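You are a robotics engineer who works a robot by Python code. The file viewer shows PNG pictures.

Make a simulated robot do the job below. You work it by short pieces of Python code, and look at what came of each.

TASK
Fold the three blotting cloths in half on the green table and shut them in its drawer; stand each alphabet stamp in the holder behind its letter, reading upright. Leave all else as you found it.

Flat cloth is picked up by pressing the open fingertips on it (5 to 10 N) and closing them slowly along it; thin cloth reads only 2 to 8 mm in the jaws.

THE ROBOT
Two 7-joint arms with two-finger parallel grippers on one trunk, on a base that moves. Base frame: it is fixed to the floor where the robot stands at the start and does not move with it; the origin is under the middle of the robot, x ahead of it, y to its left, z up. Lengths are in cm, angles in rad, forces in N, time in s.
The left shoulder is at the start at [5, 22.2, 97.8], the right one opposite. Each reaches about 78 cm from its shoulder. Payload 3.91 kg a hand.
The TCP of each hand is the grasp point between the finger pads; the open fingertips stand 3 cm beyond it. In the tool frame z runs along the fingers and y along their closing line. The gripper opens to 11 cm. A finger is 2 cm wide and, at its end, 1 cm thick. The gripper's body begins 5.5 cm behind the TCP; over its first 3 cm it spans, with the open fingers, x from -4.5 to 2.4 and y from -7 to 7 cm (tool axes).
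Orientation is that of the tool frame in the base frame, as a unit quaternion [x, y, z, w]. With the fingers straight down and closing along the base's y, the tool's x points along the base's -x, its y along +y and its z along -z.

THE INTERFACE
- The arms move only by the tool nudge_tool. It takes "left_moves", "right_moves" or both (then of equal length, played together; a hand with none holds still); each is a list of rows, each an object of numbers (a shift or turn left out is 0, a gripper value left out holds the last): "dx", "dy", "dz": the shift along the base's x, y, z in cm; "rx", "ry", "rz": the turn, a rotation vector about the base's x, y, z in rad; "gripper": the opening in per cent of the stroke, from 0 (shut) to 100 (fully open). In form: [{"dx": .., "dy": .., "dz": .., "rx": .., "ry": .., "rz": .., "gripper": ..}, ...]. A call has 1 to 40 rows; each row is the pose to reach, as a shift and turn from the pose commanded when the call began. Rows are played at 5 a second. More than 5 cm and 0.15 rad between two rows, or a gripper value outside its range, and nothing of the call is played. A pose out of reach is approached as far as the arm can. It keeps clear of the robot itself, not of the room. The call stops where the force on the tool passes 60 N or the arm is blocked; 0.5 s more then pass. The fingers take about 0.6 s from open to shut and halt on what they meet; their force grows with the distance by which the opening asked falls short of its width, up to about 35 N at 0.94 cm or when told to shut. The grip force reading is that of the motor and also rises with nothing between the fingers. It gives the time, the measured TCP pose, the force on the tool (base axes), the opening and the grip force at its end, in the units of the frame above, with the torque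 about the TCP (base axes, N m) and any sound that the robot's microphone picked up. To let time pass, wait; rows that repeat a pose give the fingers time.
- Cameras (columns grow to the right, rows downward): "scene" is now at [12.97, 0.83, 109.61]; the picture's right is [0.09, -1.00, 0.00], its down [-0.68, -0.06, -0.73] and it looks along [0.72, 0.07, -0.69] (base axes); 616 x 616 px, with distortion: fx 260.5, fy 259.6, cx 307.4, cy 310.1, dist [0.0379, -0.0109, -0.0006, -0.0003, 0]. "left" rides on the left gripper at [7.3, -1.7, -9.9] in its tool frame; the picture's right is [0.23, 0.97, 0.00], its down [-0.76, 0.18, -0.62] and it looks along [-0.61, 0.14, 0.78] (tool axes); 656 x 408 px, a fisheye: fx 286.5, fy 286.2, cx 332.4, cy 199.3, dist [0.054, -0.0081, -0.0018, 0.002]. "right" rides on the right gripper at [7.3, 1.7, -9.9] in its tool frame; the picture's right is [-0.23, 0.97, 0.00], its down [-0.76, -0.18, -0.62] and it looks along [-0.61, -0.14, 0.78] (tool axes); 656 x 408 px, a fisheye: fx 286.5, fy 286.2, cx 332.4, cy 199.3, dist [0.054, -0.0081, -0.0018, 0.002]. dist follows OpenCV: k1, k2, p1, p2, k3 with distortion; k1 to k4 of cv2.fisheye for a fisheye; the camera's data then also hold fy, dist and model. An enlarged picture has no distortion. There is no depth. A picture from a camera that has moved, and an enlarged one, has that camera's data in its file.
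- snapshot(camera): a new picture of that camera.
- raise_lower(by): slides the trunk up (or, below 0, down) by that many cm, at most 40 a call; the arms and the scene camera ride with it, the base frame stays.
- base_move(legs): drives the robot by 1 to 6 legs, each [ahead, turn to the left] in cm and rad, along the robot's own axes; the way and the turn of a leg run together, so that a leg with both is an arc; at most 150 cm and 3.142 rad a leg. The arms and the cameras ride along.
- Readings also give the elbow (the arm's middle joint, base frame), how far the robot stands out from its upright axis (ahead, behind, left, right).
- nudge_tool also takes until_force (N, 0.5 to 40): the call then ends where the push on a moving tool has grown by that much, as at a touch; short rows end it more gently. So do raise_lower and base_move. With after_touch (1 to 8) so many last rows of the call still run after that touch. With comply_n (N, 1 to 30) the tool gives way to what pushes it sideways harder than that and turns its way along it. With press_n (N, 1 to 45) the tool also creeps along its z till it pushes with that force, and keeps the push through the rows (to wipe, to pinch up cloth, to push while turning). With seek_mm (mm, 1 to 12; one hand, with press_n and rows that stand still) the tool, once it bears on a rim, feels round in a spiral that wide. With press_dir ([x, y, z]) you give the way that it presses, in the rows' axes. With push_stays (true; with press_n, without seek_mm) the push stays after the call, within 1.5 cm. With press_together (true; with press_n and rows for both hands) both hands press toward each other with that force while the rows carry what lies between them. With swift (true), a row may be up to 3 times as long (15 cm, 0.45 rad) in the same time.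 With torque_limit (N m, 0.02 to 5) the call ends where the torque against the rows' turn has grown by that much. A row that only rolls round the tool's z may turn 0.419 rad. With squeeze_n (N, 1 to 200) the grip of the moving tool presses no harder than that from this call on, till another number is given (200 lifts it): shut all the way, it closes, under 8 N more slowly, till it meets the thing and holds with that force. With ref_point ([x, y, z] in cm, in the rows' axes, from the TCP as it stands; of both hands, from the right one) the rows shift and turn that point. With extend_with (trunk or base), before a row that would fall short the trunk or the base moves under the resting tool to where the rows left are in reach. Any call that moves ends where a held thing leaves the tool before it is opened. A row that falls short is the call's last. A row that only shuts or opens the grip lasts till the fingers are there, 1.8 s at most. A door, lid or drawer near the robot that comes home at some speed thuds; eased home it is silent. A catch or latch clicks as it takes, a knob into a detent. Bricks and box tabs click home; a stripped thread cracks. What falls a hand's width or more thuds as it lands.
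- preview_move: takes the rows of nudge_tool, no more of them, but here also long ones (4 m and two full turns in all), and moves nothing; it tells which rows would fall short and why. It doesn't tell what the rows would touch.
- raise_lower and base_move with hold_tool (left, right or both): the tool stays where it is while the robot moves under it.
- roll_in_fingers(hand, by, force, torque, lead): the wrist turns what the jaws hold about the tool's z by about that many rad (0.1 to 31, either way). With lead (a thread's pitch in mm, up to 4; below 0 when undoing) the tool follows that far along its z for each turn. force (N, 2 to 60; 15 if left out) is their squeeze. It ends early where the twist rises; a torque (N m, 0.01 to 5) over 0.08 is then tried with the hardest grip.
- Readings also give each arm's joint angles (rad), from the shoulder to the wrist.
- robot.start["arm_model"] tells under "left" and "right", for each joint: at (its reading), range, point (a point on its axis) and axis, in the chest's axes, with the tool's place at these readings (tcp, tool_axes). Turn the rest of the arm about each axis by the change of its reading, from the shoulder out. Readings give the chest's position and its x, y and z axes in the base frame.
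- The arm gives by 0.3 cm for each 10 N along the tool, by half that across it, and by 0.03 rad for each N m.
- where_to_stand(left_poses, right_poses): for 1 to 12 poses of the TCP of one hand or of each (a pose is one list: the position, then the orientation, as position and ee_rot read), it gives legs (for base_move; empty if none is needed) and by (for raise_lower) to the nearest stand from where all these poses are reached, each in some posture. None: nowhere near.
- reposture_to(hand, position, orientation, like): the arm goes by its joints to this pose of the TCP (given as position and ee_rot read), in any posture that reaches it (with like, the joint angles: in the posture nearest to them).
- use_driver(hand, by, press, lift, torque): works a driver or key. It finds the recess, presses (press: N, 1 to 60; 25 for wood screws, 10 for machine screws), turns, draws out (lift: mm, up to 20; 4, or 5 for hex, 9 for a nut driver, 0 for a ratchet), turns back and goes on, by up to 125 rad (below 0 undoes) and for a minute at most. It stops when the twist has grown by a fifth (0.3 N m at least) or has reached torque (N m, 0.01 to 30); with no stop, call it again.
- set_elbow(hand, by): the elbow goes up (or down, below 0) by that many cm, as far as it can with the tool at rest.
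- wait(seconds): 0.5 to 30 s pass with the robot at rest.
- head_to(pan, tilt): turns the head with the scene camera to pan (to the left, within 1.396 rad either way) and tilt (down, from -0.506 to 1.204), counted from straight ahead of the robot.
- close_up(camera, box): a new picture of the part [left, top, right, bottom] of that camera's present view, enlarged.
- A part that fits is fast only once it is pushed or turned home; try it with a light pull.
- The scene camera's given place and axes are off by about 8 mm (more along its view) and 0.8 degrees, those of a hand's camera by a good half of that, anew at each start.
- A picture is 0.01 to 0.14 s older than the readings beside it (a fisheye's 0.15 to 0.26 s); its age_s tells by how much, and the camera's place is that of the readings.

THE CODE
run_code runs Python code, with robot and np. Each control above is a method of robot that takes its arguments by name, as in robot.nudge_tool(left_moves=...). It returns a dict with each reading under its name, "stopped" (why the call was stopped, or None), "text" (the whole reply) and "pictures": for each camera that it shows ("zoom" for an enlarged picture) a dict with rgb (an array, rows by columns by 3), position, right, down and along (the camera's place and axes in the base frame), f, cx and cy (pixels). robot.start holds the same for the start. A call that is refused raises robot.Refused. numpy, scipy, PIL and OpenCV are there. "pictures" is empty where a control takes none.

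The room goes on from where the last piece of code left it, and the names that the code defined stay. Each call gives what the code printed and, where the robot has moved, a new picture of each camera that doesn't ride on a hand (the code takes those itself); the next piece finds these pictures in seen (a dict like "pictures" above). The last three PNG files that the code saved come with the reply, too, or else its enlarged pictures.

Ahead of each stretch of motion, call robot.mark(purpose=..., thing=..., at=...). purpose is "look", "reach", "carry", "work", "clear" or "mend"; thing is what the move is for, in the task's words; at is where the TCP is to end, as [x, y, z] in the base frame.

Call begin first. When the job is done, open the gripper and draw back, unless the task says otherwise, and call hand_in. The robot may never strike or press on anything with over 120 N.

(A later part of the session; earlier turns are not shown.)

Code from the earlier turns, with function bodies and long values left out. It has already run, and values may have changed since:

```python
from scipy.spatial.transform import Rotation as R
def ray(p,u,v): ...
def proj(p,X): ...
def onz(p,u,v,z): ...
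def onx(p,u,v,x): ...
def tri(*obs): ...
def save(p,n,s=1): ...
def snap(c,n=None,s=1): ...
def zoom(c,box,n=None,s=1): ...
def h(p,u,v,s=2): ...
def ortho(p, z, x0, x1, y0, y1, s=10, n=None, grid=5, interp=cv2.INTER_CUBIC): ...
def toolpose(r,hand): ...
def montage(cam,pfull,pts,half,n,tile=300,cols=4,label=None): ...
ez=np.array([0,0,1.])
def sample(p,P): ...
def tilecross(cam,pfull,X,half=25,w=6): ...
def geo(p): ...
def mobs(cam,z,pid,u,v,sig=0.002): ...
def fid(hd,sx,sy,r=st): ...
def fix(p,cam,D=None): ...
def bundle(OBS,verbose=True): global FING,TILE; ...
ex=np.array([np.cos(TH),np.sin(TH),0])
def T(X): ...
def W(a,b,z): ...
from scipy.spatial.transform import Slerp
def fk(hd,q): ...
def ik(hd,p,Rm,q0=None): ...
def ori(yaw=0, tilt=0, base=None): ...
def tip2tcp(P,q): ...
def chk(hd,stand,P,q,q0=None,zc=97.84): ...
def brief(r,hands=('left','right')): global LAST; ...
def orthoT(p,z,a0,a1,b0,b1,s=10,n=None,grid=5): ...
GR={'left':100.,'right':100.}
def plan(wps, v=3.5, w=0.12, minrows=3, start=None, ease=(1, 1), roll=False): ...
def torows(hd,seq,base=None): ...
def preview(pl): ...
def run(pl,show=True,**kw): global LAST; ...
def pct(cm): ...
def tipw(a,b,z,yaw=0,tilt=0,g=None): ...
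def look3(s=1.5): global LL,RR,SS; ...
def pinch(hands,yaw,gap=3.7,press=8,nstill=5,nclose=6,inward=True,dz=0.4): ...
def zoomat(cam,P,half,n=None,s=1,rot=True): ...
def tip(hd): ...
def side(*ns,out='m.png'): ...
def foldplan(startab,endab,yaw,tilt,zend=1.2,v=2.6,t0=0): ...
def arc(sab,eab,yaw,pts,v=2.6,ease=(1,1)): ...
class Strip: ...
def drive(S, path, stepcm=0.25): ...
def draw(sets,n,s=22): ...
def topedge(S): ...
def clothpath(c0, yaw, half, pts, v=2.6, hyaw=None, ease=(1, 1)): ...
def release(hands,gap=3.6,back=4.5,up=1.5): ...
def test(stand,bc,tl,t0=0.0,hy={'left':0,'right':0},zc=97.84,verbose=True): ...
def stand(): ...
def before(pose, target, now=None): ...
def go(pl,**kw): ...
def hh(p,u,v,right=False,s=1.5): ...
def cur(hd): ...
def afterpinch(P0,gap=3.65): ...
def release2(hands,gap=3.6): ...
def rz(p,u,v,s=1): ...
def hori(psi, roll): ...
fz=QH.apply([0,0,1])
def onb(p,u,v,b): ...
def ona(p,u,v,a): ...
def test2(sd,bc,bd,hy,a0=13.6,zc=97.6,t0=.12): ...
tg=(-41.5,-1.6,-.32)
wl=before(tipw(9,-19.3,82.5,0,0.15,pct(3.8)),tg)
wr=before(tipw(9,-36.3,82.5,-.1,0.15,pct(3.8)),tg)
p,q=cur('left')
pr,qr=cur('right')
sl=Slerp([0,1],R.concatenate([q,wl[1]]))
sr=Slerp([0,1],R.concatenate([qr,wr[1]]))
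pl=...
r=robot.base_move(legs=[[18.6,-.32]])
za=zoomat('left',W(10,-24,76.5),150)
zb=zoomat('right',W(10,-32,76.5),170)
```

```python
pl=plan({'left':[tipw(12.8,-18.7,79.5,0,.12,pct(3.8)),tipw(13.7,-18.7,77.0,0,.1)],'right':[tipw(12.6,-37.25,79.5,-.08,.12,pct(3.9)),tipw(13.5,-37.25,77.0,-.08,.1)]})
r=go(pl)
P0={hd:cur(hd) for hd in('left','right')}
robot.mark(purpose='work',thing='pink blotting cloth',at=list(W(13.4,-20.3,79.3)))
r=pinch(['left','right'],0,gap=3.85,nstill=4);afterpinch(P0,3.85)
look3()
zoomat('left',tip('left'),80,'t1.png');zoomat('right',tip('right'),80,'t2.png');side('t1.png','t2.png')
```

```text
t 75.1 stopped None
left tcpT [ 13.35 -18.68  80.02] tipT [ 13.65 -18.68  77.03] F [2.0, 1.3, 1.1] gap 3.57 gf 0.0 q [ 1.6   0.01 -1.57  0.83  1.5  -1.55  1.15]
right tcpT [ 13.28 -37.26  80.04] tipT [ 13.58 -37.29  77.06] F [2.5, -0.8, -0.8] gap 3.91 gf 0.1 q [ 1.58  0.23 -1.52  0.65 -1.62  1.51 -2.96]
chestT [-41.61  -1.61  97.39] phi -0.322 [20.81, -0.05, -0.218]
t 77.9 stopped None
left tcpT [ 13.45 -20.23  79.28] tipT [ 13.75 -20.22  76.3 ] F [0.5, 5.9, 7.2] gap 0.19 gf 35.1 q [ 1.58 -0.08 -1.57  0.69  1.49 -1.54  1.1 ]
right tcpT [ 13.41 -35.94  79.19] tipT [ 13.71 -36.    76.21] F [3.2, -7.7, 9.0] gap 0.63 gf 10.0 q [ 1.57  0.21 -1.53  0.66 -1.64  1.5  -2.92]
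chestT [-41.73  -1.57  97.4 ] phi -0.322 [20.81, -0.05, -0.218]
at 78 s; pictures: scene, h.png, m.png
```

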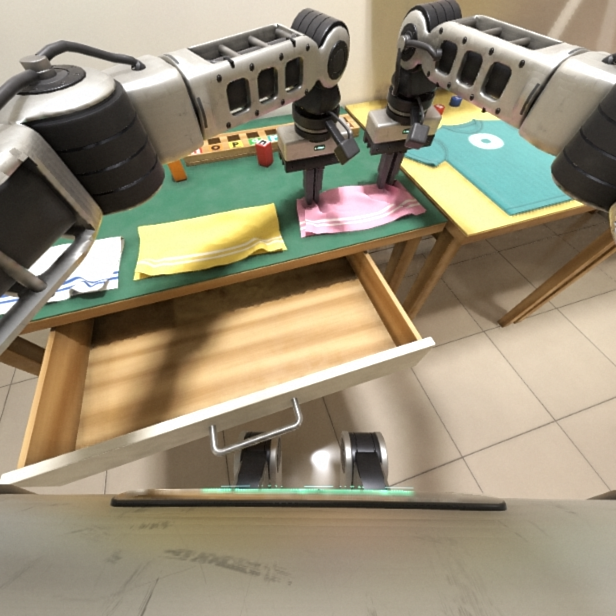

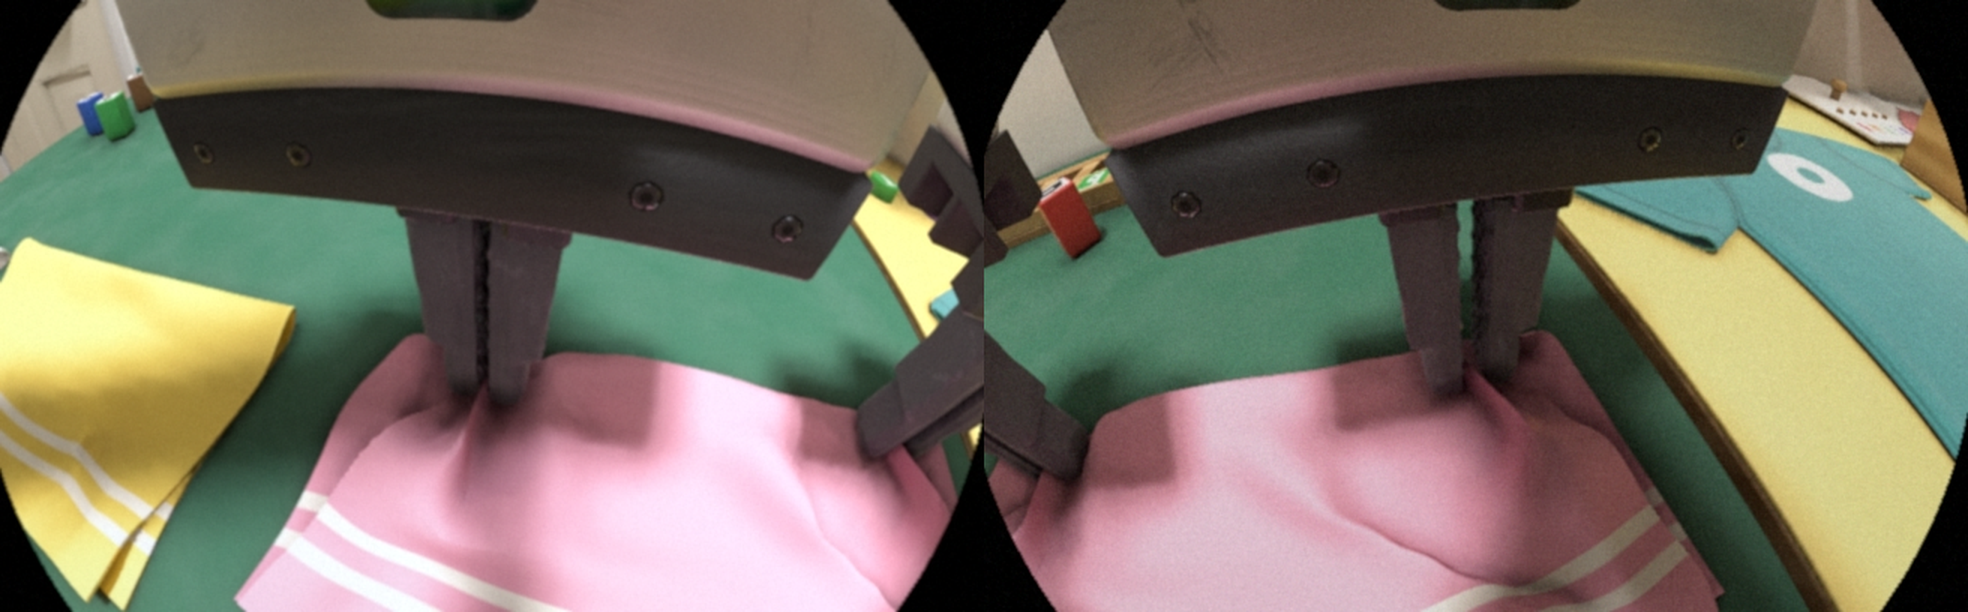

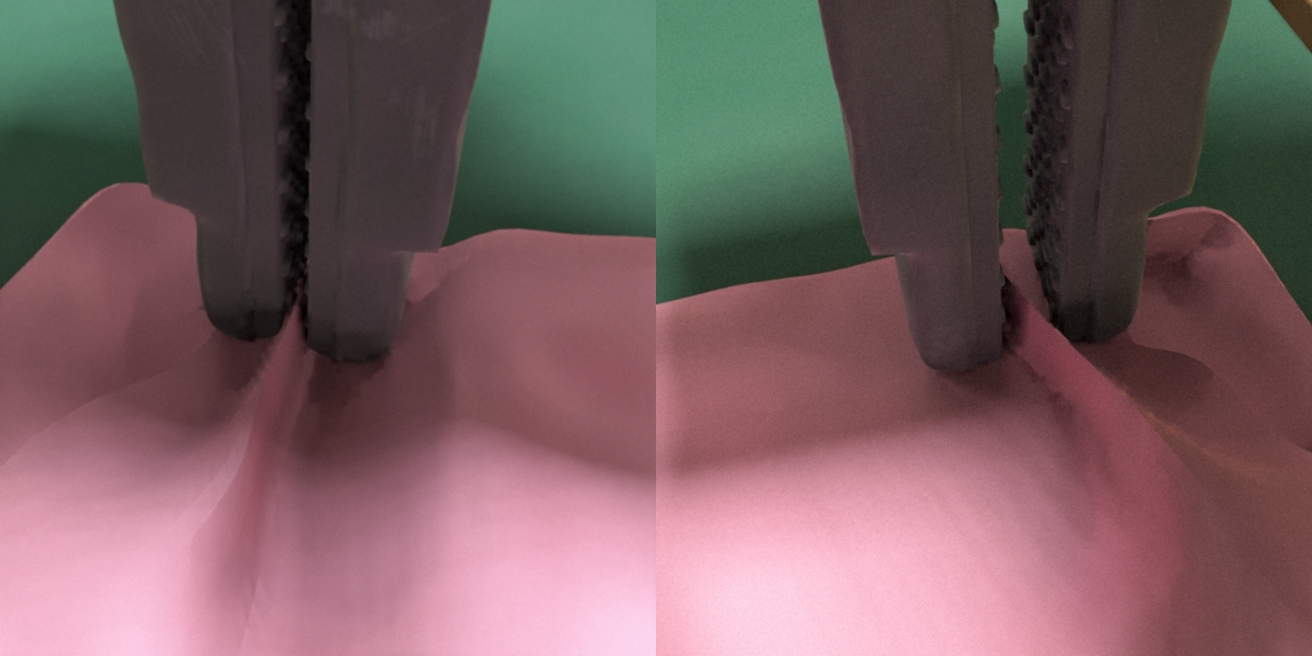

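```python
def pair(a,bc,z,half,t,hy): return {'left':tipw(a,bc+half,z,hy['left'],t),'right':tipw(a,bc-half,z,hy['right'],t)}
def pairplan(lst,**kw): return plan({hd:[p[hd] for p in lst] for hd in('left','right')},**kw)
HY={'left':0,'right':-.08}
pl=pairplan([pair(12.8,-28.05,79.5,7.8,.1,HY),pair(9,-28,85,7.9,.1,HY),pair(4,-27,89,7.9,.1,HY)],v=2.4)
robot.mark(purpose='carry',thing='pink blotting cloth',at=list(W(-5.6,-5,68.6)))
r=go(pl);look3()
zz=zoomat('scene',W(2,-27,83),90,'m.png',1.5)
```

```text
t 80.4 stopped None
left tcpT [  3.79 -19.07  91.92] tipT [  4.09 -19.07  88.94] F [1.9, 1.5, -0.7] gap 0.19 gf 34.7 q [ 1.79  0.07 -1.43  1.2   1.62 -1.78  1.47]
right tcpT [  3.75 -34.87  91.73] tipT [  4.04 -34.89  88.74] F [3.3, 0.1, -2.7] gap 0.21 gf 35.1 q [ 1.77  0.55 -1.44  1.31 -1.52  1.76 -2.6 ]
chestT [-41.61  -1.62  97.37] phi -0.322 [20.81, -0.05, -0.218]
at 82 s; pictures: scene, h.png, m.png
```

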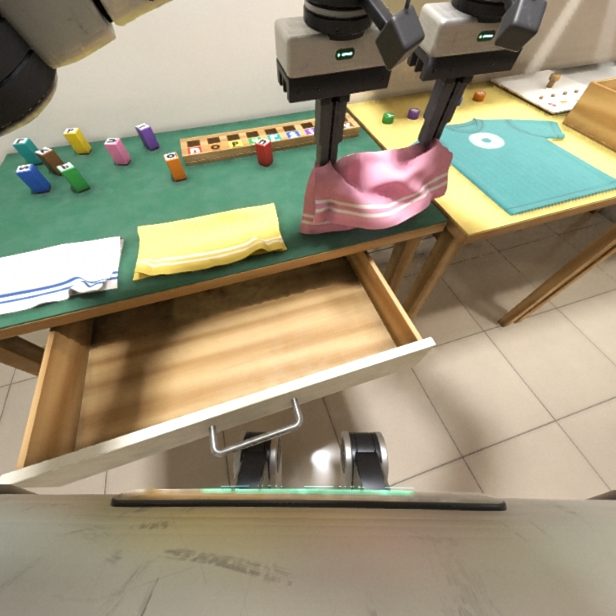

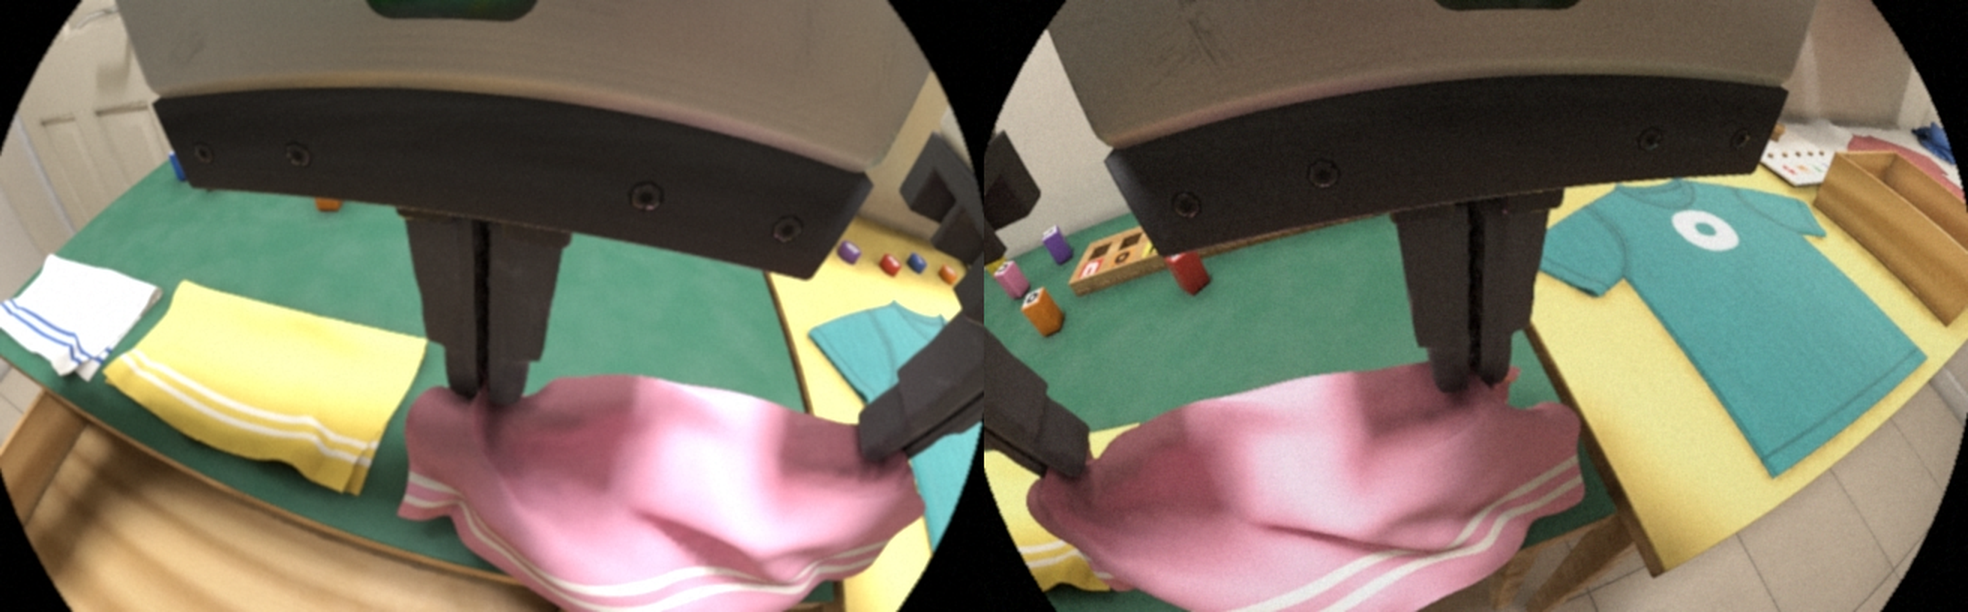

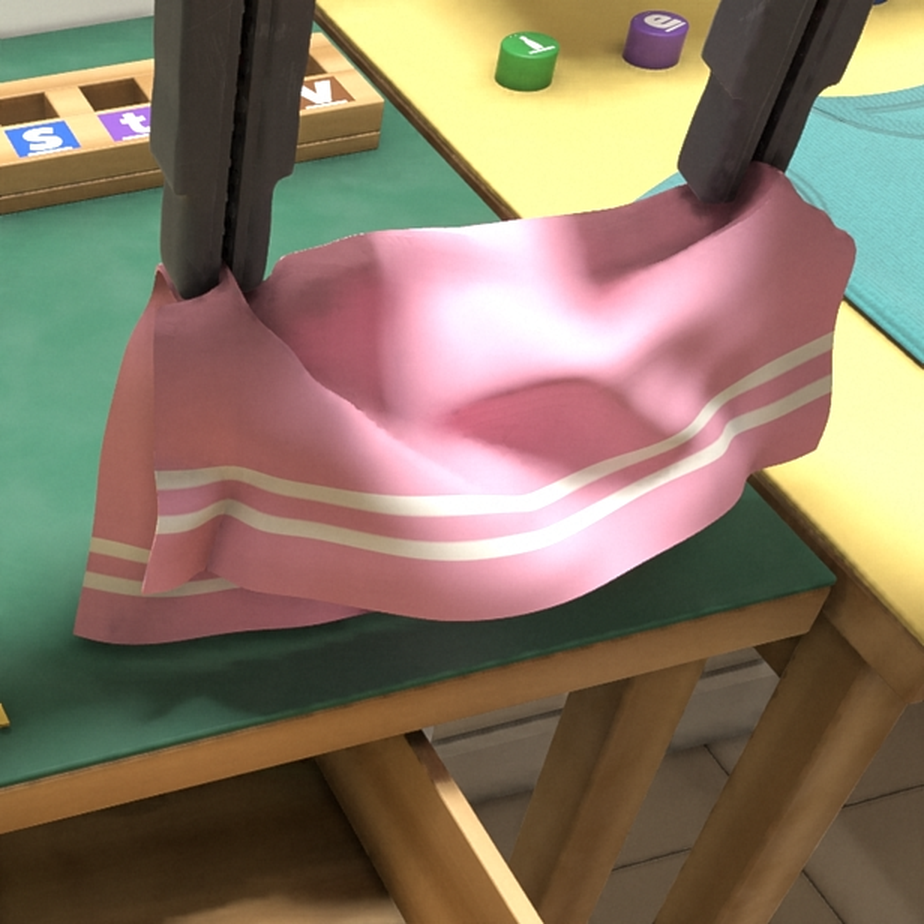

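```python
za=zoomat('left',W(2,-22,80),130,'t1.png');zb=zoomat('right',W(2,-32,80),150,'t2.png');side('t1.png','t2.png')
X,e=tri(h(zz,76,634,1.5),hh(LL,399,517));print('bottom L',T(X),e)
X,e=tri(h(zz,142,592,1.5),hh(LL,468,553));print('top L?',T(X),e)
X,e=tri(h(zz,816,451,1.5),hh(RR,1583,500,True));print('top R?',T(X),e)
```

```text
bottom L [  1.45 -14.85  79.5 ] [0.83, 0.83]
top L? [  0.59 -17.79  80.99] [1.78, 1.78]
top R? [  0.05 -38.77  81.86] [0.14, 0.14]
at 82 s; pictures: m.png
```

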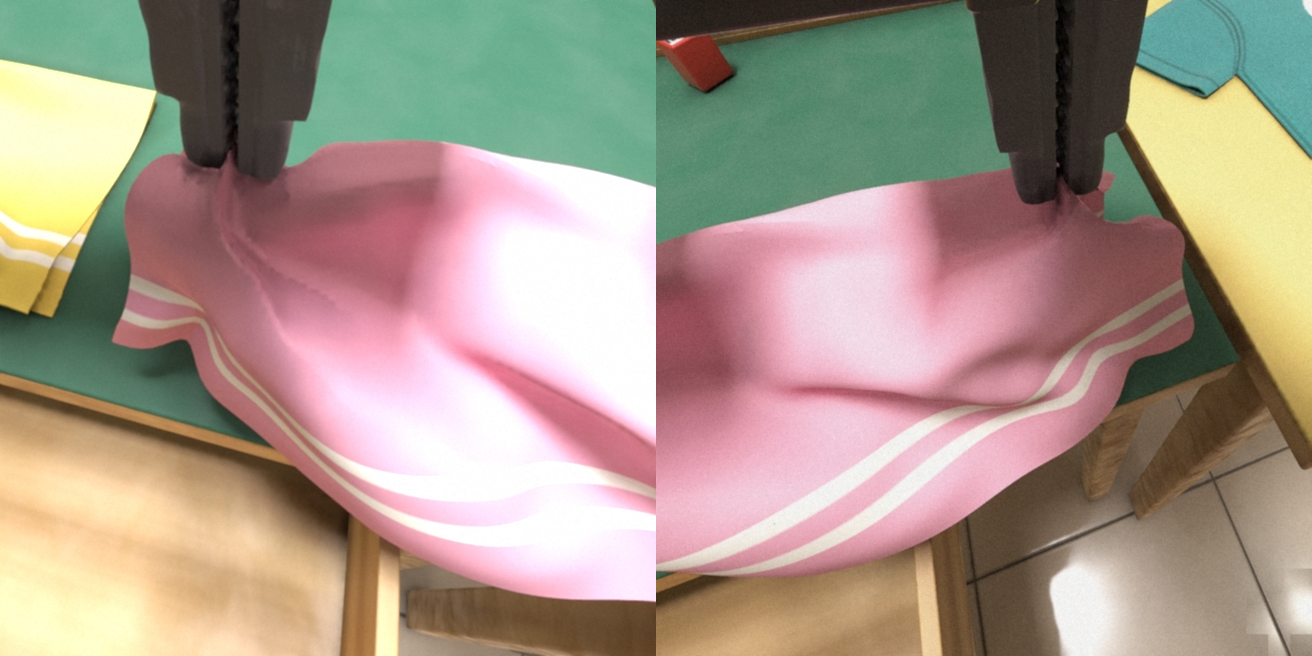

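```python
X,e=tri(h(zz,142,592,1.5),rz(za,112,342));print('top L',T(X),e)
for z in(76.2,77,78): print('bottom L',T(onz(*h(zz,76,634,1.5),z)),T(onz(*h(zz,300,628,1.5),z)))
# middle of the top layer's edge: curves seen in both hand cameras
cl=[(250,425),(320,490),(400,560),(480,588),(560,598),(650,600)]
cr=np.array([(0,574),(60,574),(130,577),(200,565),(270,540),(340,490),(420,445),(465,390)],float)
crd=np.stack([np.interp(np.linspace(0,7,141),np.arange(8),cr[:,k]) for k in (0,1)],1)
cs=np.array([(142,592),(210,572),(300,588),(380,612),(460,621),(540,610),(620,575),(720,522),(752,476),(816,451)],float)
csd=np.stack([np.interp(np.linspace(0,9,181),np.arange(10),cs[:,k]) for k in (0,1)],1)
for u,v in cl:
    best=min((tri(rz(za,u,v),h(zz,a,b,1.5)) for a,b in csd),key=lambda t:t[1][0]);print(T(best[0]),best[1])
```

```text
top L [  0.65 -16.01  81.78] [0.07, 0.07]
bottom L [  5.89 -15.27  76.2 ] [  3.64 -22.84  76.2 ]
bottom L [  4.98 -15.02  77.  ] [  2.79 -22.41  77.  ]
bottom L [  3.85 -14.72  78.  ] [  1.73 -21.87  78.  ]
[ -0.53 -20.69  81.6 ] [0.0, 0.0]
[ -1.45 -22.9   80.88] [0.02, 0.02]
[ -2.42 -25.16  80.71] [0.03, 0.03]
[ -2.5  -27.28  80.53] [0.01, 0.01]
[ -2.23 -29.32  80.53] [0.01, 0.01]
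[ -1.74 -31.56  80.56] [0.03, 0.03]
at 82 s; pictures: none, as the robot has not moved
```

```python
pl=pairplan([pair(2,-26,90.5,7.9,.12,HY)],v=2.4)
r=go(pl,show=False)
r=robot.base_move(legs=[[-6,.22]]);brief(r)
H0={'left':0,'right':0}
BD=-12.7
pl=pairplan([pair(-8.5,BD-.5,89,7.9,.22,H0),pair(-11,BD,84,7.9,.25,H0),pair(-11.8,BD,79.6,7.9,.25,H0),pair(-16.8,BD,78.2,7.9,.25,H0)],v=2.2)
print(len(pl['left']),preview(pl))
r=go(pl);look3()
```

```text
t 85.0 stopped None
left tcpT [-1.78 -6.95 93.43] tipT [-1.42 -6.89 90.45] F [1.1, 1.3, 0.8] gap 0.19 gf 35.1 q [ 1.81  0.1  -1.4   1.33  1.64 -1.81  1.56]
right tcpT [  1.69 -22.3   93.49] tipT [  2.04 -22.24  90.51] F [2.3, 1.3, -2.3] gap 0.19 gf 35.0 q [ 1.79  0.59 -1.41  1.43 -1.49  1.78 -2.52]
chestT [-47.59  -0.36  97.37] phi -0.1 [14.51, 1.21, 0.007]
15 every row is in reach
t 89.5 stopped None
left tcpT [-17.46  -4.82  81.11] tipT [-16.73  -4.81  78.2 ] F [1.1, 2.5, -0.4] gap 0.19 gf 35.0 q [ 1.71  0.18 -1.59  2.13  1.47 -1.62  2.04]
right tcpT [-17.57 -20.57  81.1 ] tipT [-16.84 -20.58  78.19] F [1.0, -1.2, -3.3] gap 0.19 gf 35.1 q [ 1.61  0.99 -1.5   2.48 -1.72  1.57 -1.76]
chestT [-47.61  -0.37  97.31] phi -0.099 [14.48, 1.21, 0.007]
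at 90 s; pictures: scene, h.png
```

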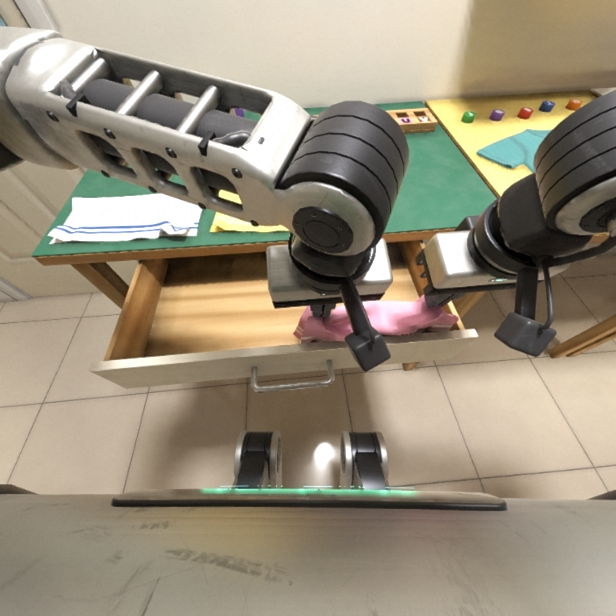

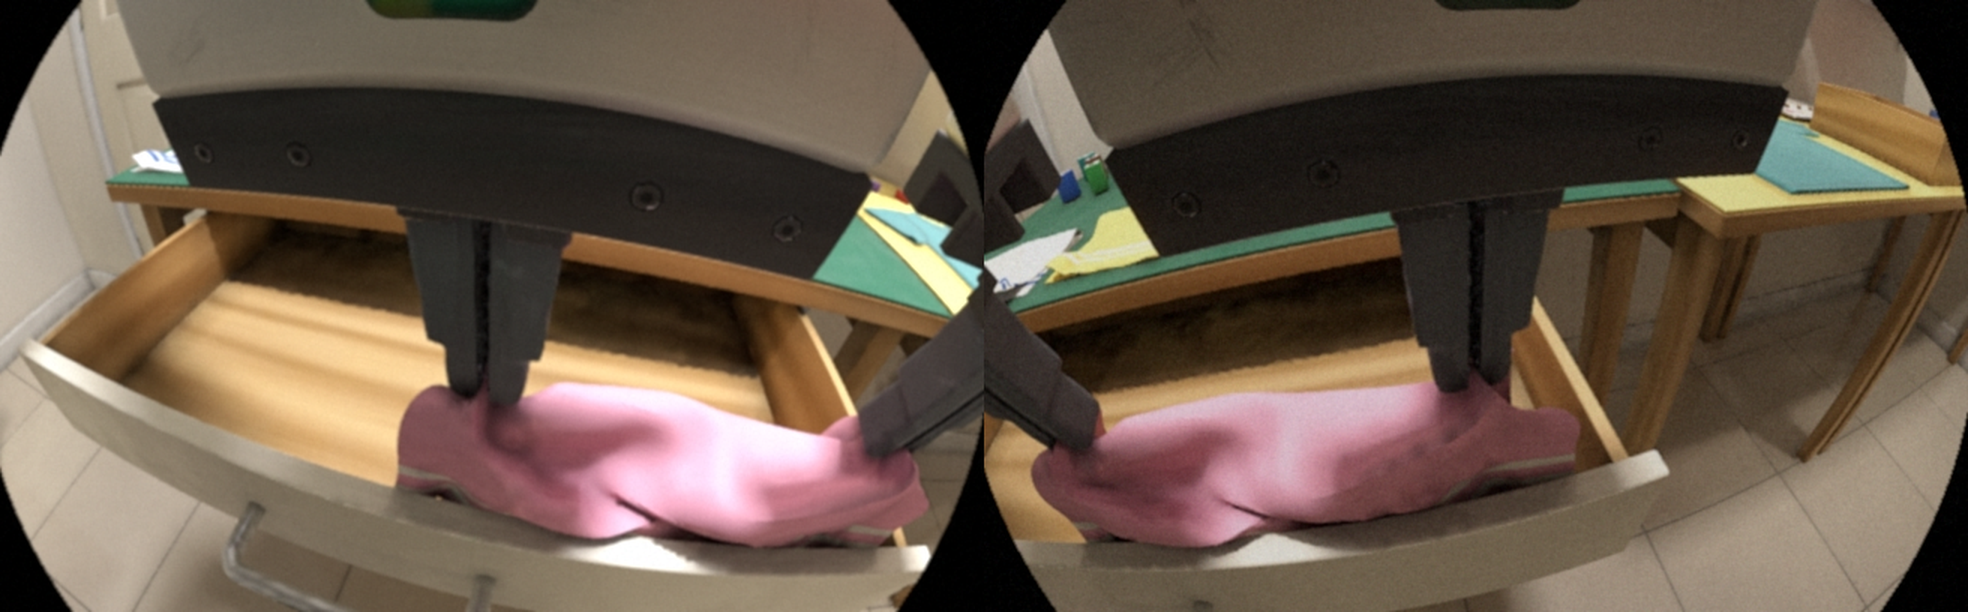

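```python
LAY=[(-16,76.6,.24),(-12,73.8,.21),(-8.2,70,.18),(-6,67.2,.16),(-4.7,65.9,.15)]
pl=pairplan([pair(a,BD,z,7.9,t,H0) for a,z,t in LAY],v=1.9)
print(len(pl['left']))
r=go(pl);look3()
```

```text
12
t 92.4 stopped None
left tcpT [-5.16 -4.81 68.92] tipT [-4.7  -4.8  65.96] F [-2.5, 2.6, 0.7] gap 0.19 gf 34.7 q [ 1.48  0.23 -1.78  1.65  1.3  -1.35  1.58]
right tcpT [ -5.19 -20.62  68.9 ] tipT [ -4.72 -20.62  65.94] F [1.9, -0.7, -0.3] gap 0.21 gf 34.8 q [ 1.37  0.76 -1.65  1.87 -1.91  1.33 -2.08]
chestT [-47.63  -0.36  97.35] phi -0.099 [14.48, 1.21, 0.007]
at 92 s; pictures: scene, h.png
```

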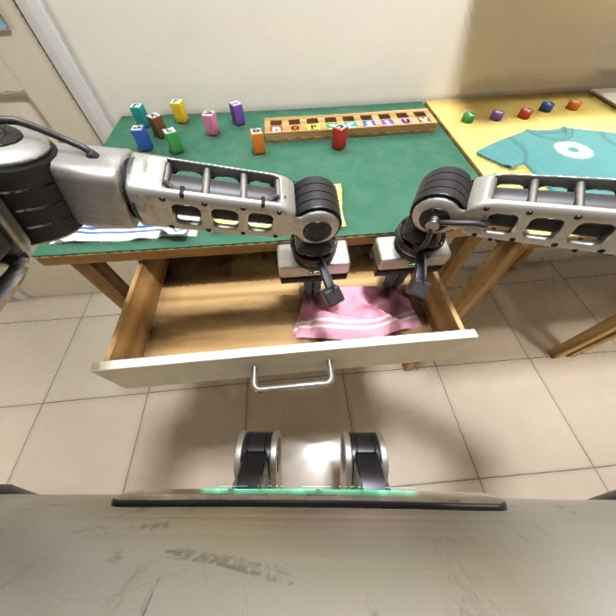

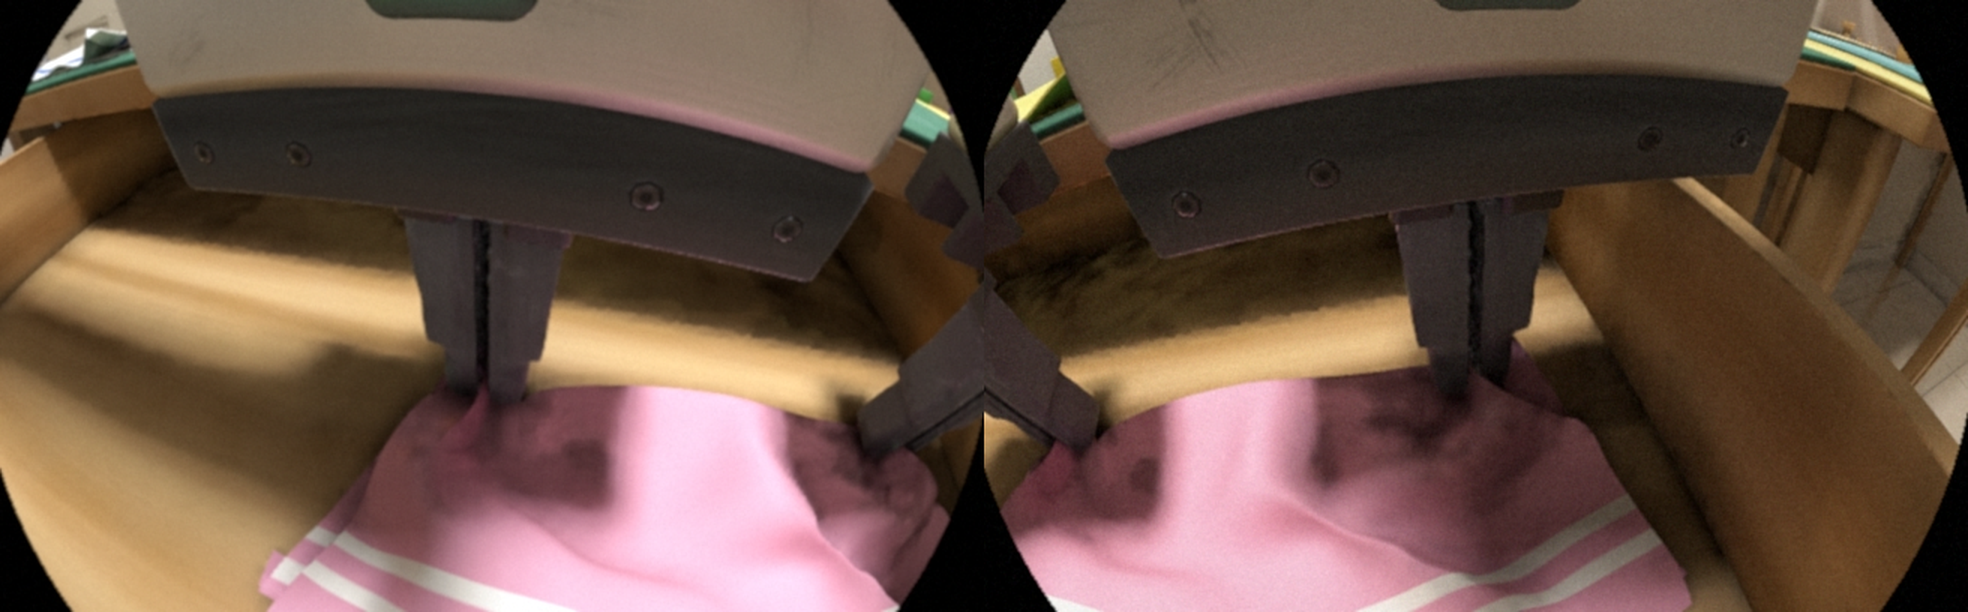

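```python
zz=zoomat('scene',W(-11,-12.7,65.5),75,'a.png',1.8)
za=zoomat('left',W(-13,-1.5,65.5),70,'t1.png');zb=zoomat('right',W(-13,-24,65.5),70,'t2.png');side('t1.png','t2.png')
orthoT(zz,65.5,-20,0,-28,4,30,'b.png',grid=2);
```

```text
at 92 s; pictures: a.png, m.png, b.png
```

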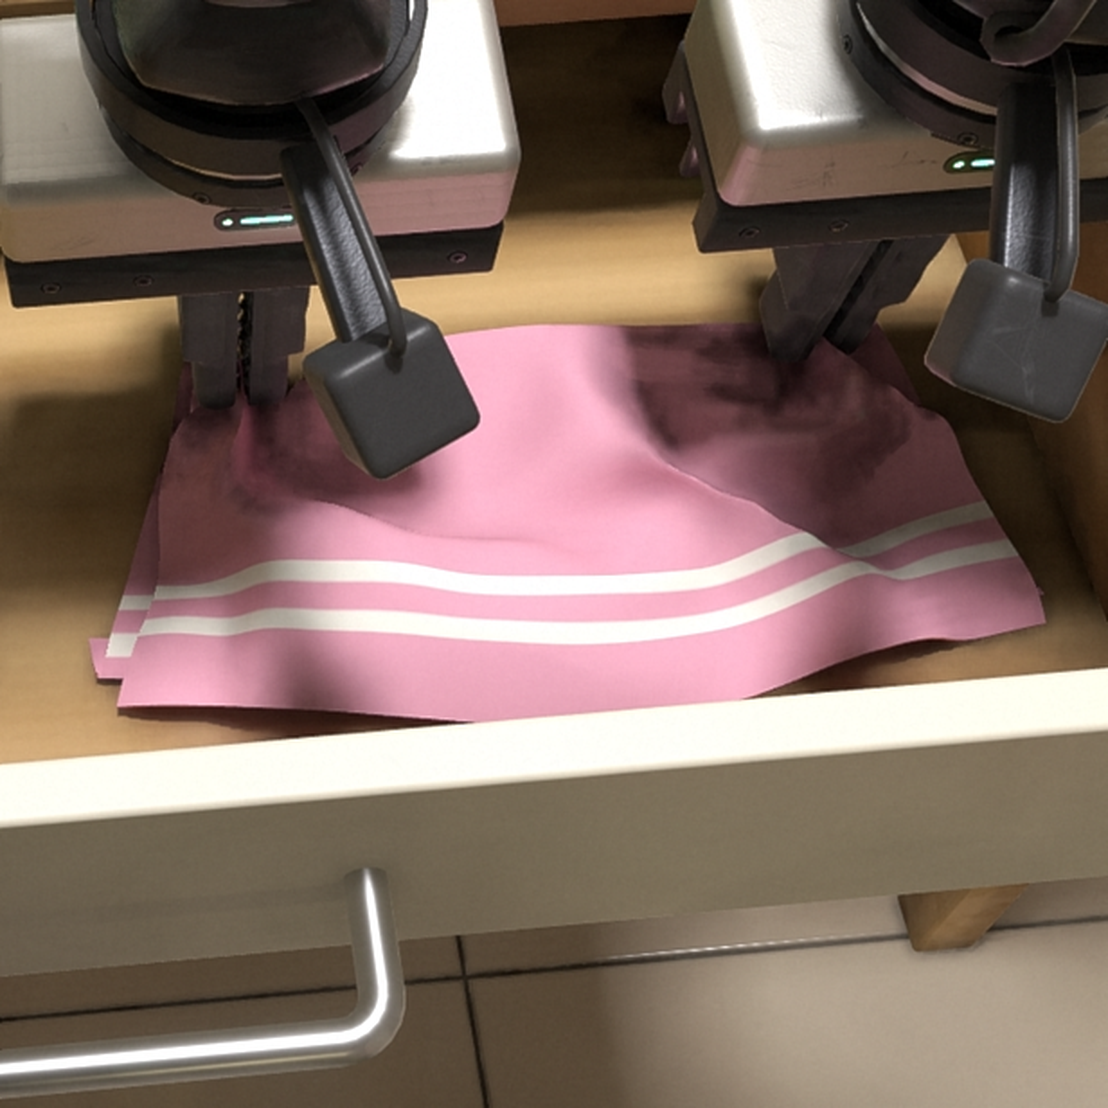

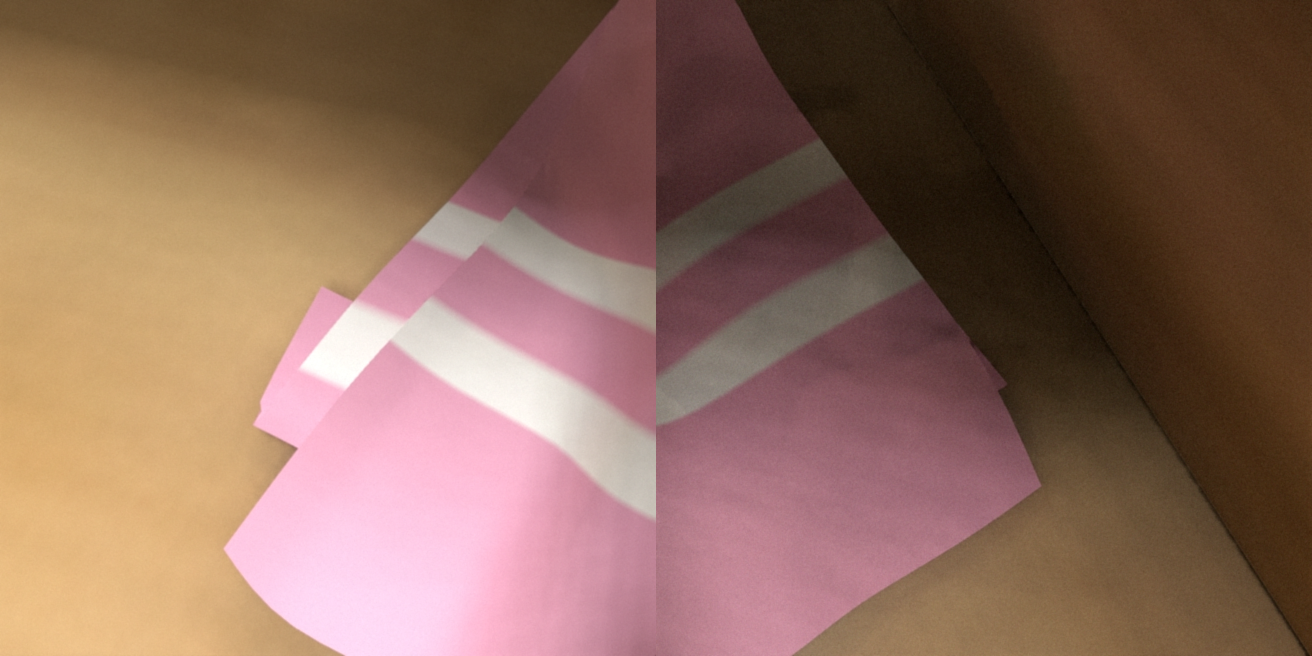

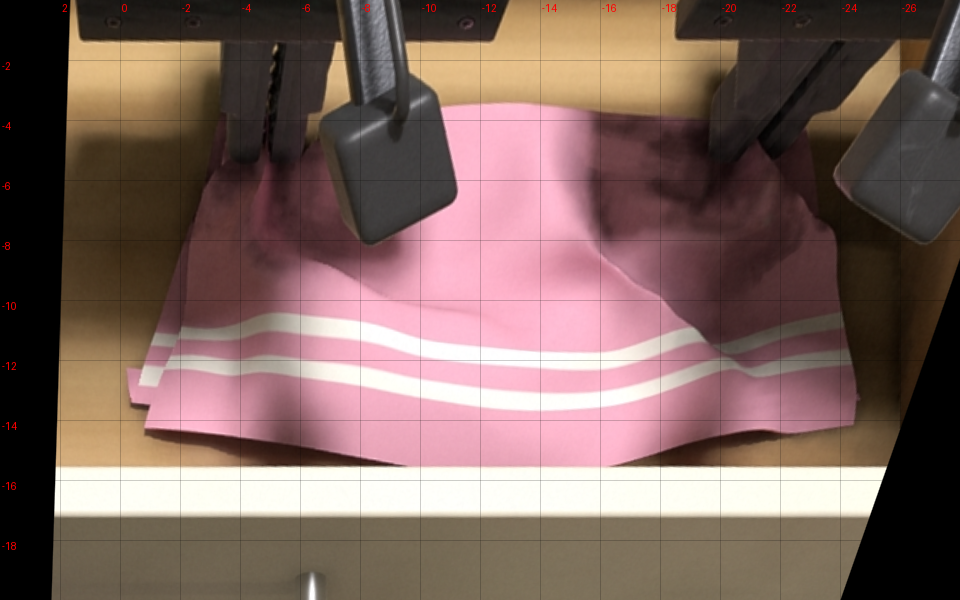

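```python
pl=pairplan([pair(-3.3,BD,66.2,7.9,.32,H0),pair(-1.4,BD,66.15,7.9,.47,H0)],v=1.2)
for x in pl['left']: print(T(x[0]+x[1].apply([-4.5,0,-5.5])),T(x[0]+x[1].apply([-4.5,0,-8.5])),T(x[0]+x[1].apply([9.8,0,-9])))
robot.mark(purpose='mend',thing='pink blotting cloth',at=list(pl['left'][-1][0]))
r=go(pl);look3()
zz=zoomat('scene',W(-9,-12.7,65.5),75,'a.png',1.5)
za=zoomat('left',W(-10,-1.5,65.5),70,'t1.png');zb=zoomat('right',W(-10,-24,65.5),70,'t2.png');side('t1.png','t2.png')
```

```text
[-1.63 -4.82 75.19] [-2.17 -4.82 78.14] [-16.33  -4.8   76.05]
[-1.71 -4.81 75.52] [-2.49 -4.81 78.42] [-16.43  -4.8   75.18]
[-1.62 -4.8  75.77] [-2.71 -4.8  78.57] [-16.22  -4.8   73.85]
[-1.35 -4.8  75.79] [-2.64 -4.8  78.49] [-15.75  -4.8   72.75]
[-1.24 -4.8  75.77] [-2.6  -4.8  78.44] [-15.57  -4.8   72.41]
t 93.8 stopped None
left tcpT [-2.72 -4.84 68.8 ] tipT [-1.37 -4.84 66.12] F [-2.9, 1.1, 0.2] gap 0.19 gf 34.9 q [ 1.5   0.21 -1.88  1.74  0.96 -1.34  1.79]
right tcpT [ -2.76 -20.57  68.82] tipT [ -1.41 -20.57  66.14] F [2.2, -1.7, -0.6] gap 0.19 gf 34.7 q [ 1.32  0.8  -1.68  1.98 -2.29  1.2  -1.9 ]
chestT [-47.62  -0.37  97.35] phi -0.099 [14.48, 1.21, 0.007]
at 94 s; pictures: scene, h.png, a.png, m.png
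```

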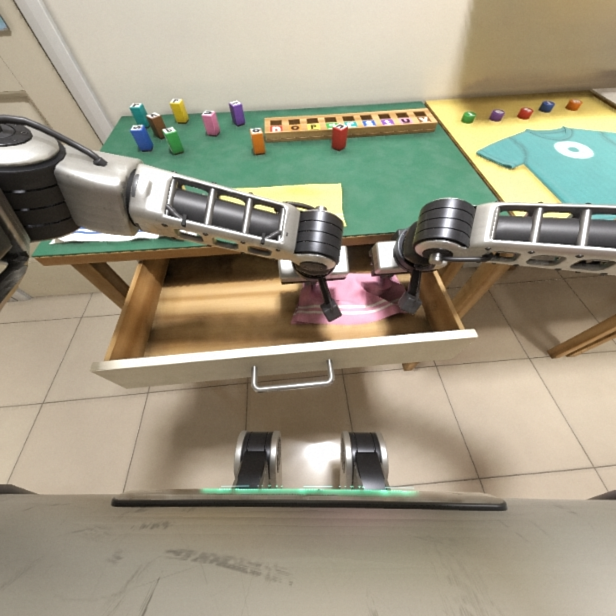

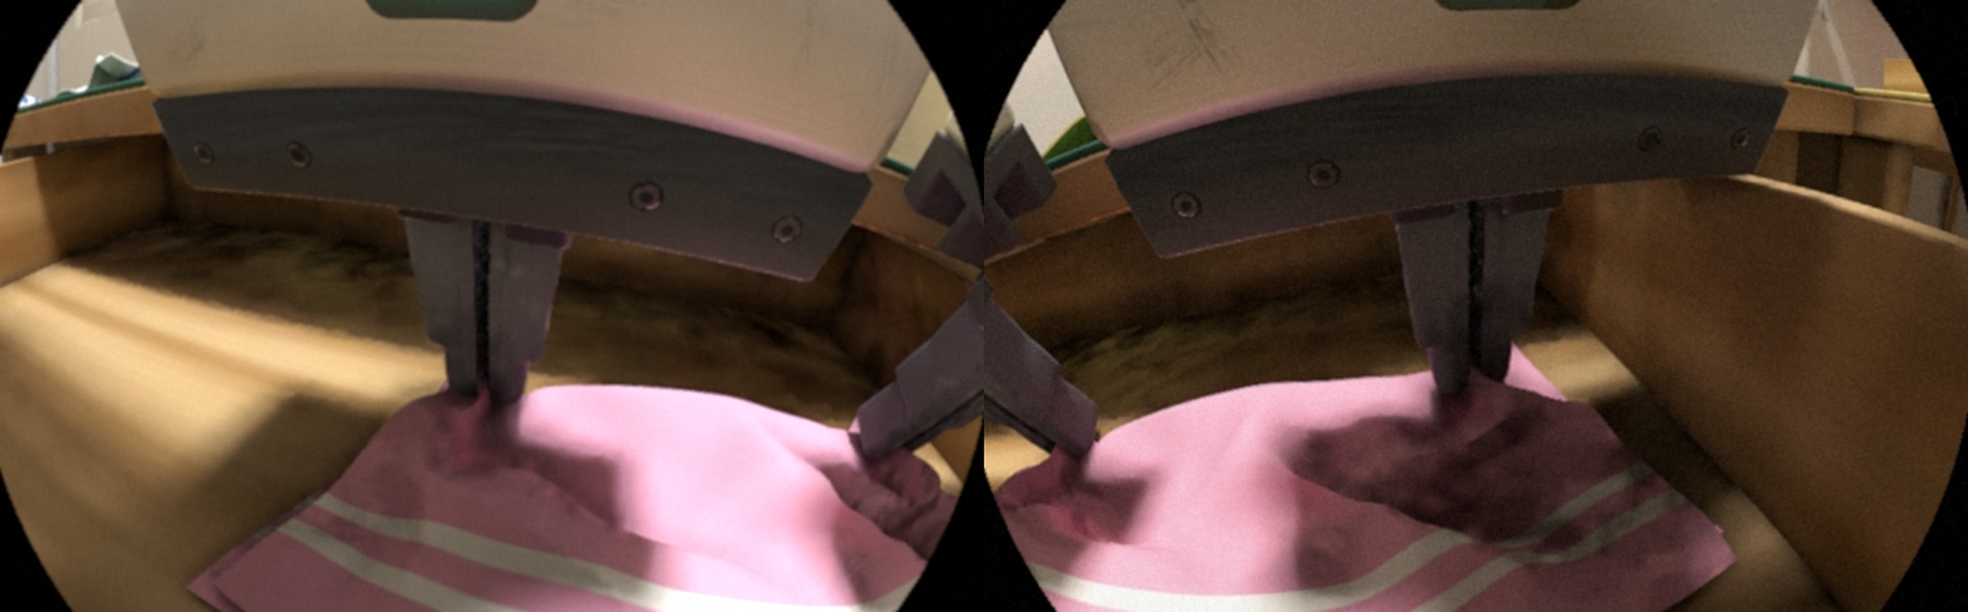

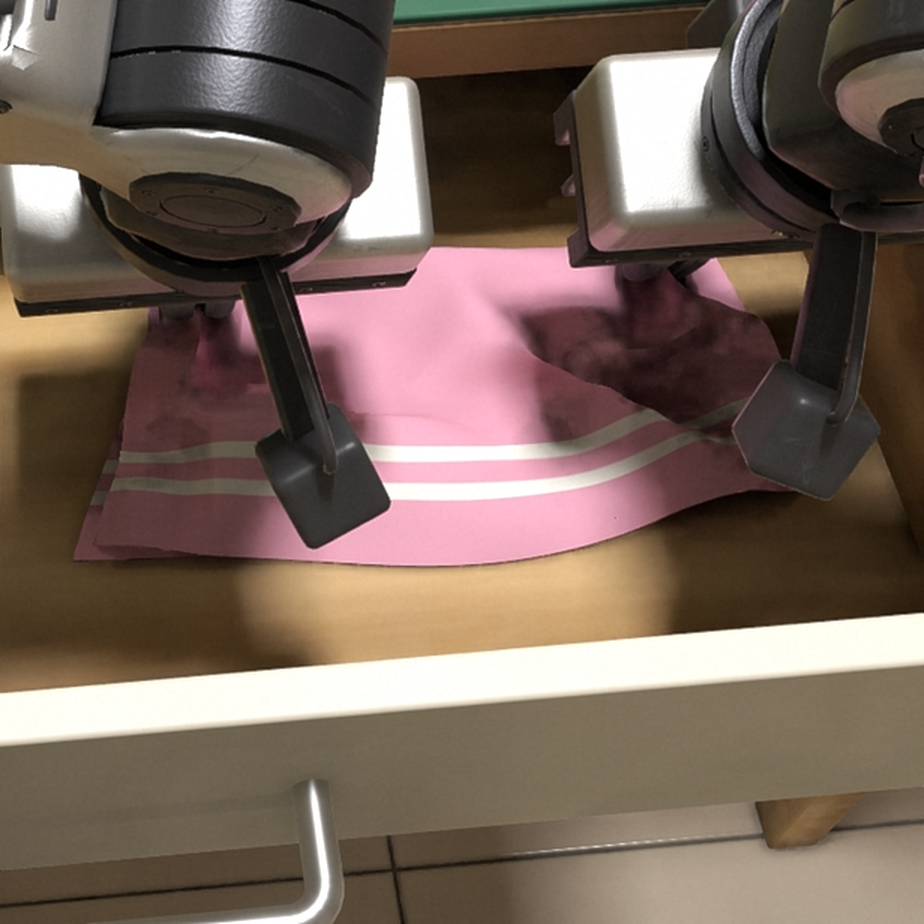

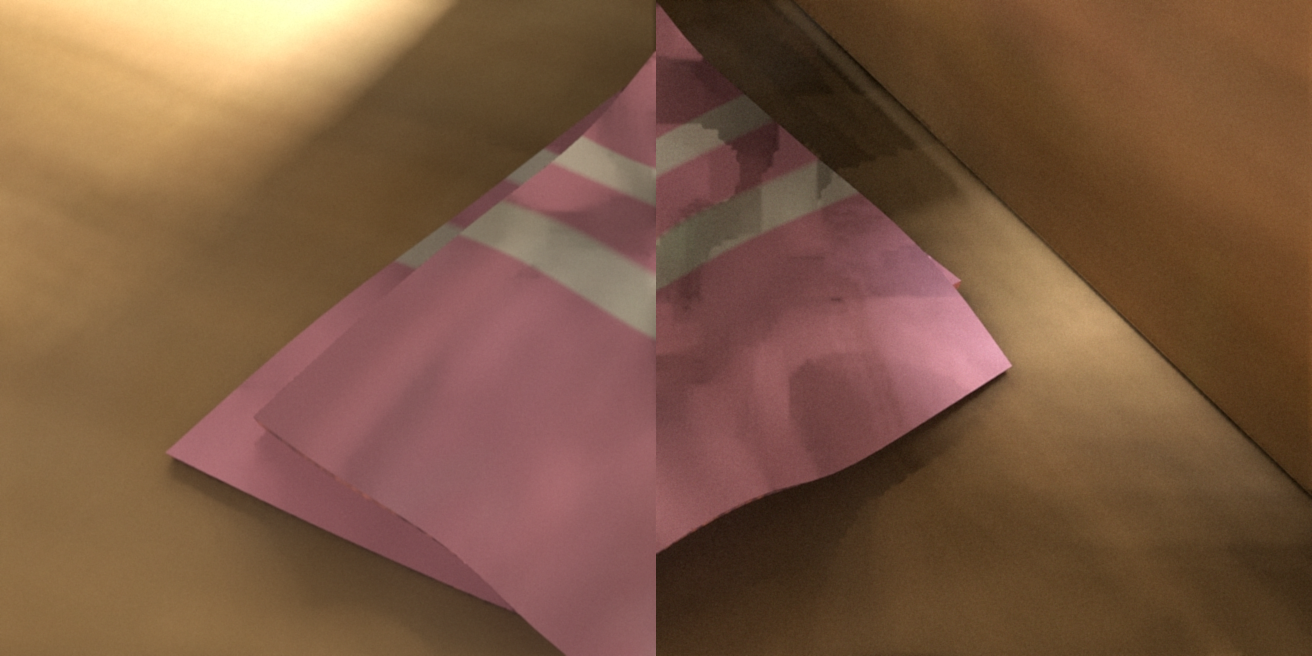

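```python
def release3(gap=3.2,sh=1.25,gap2=3.9):
    wp={}
    for hd in('left','right'):
        p,q=cur(hd);sg=1 if hd=='left' else -1;cy=q.apply([0,1,0])*sg;f=q.apply([0,0,1])
        wp[hd]=[(p+cy*sh*.5,q,pct(gap*.5)),(p+cy*sh,q,pct(gap)),(p+cy*sh,q,pct(gap)),(p+cy*sh-f*1.0,q,pct(gap)),(p+cy*sh-f*3,q,pct(gap))]
    return wp
def chain(pl,wps,**kw):
    g0=dict(GR)
    for hd in pl: GR[hd]=pl[hd][-1][2]
    p2=plan(wps,start={hd:pl[hd][-1][:2] for hd in pl},**kw);GR.update(g0)
    return {hd:pl[hd]+p2[hd] for hd in pl}
tg=(-41.3,.4,.34)
wl=before(tipw(9,36.9,82.5,0,0.15,pct(3.9)),tg);wr=before(tipw(9,18.3,82.5,0,0.15,pct(3.9)),tg)
print(T(wl[0]),T(wr[0]))
mid=pair(-6.5,BD+.5,75,9.15,.38,H0);mid2=pair(-4.5,BD+4,81.5,9.15,.25,{'left':-.1,'right':-.1})
pl=chain(release3(),{'left':[mid['left'],mid2['left'],wl],'right':[mid['right'],mid2['right'],wr]},ease=(0,1))
print(len(pl['left']),preview(pl))
for x in pl['right']: print(T(x[0]+x[1].apply([0,0,3])),T(x[0]+x[1].apply([-4.5,0,-5.5])))
```

```text
[13.02 11.47 85.47] [ 5.11 -5.36 85.47]
17 every row is in reach
[ -1.41 -21.2   66.14] [ -1.22 -21.2   75.76]
[ -1.41 -21.82  66.14] [ -1.22 -21.83  75.76]
[ -1.41 -21.82  66.14] [ -1.22 -21.83  75.76]
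[ -1.86 -21.82  67.03] [ -1.67 -21.82  76.65]
[ -2.76 -21.82  68.82] [ -2.57 -21.82  78.44]
[ -5.   -21.73  71.34] [ -4.47 -21.73  80.94]
[ -6.42 -21.44  74.33] [ -5.49 -21.44  83.91]
[ -6.24 -20.66  77.5 ] [ -4.82 -20.72  87.01]
[ -5.36 -19.2   80.3 ] [ -3.5  -19.34  89.73]
[ -3.85 -16.93  81.68] [ -1.53 -17.25  91.01]
[ -2.15 -14.66  82.04] [  0.33 -15.19  91.32]
[ -0.53 -12.62  82.25] [  2.06 -13.34  91.48]
[  1.02 -10.73  82.38] [  3.71 -11.63  91.57]
[ 2.54 -8.94 82.46] [  5.3  -10.    91.61]
[ 4.03 -7.22 82.49] [ 6.86 -8.43 91.61]
[ 5.15 -5.96 82.5 ] [ 8.01 -7.28 91.59]
[ 5.52 -5.55 82.5 ] [ 8.39 -6.9  91.58]
at 94 s; pictures: scene
```

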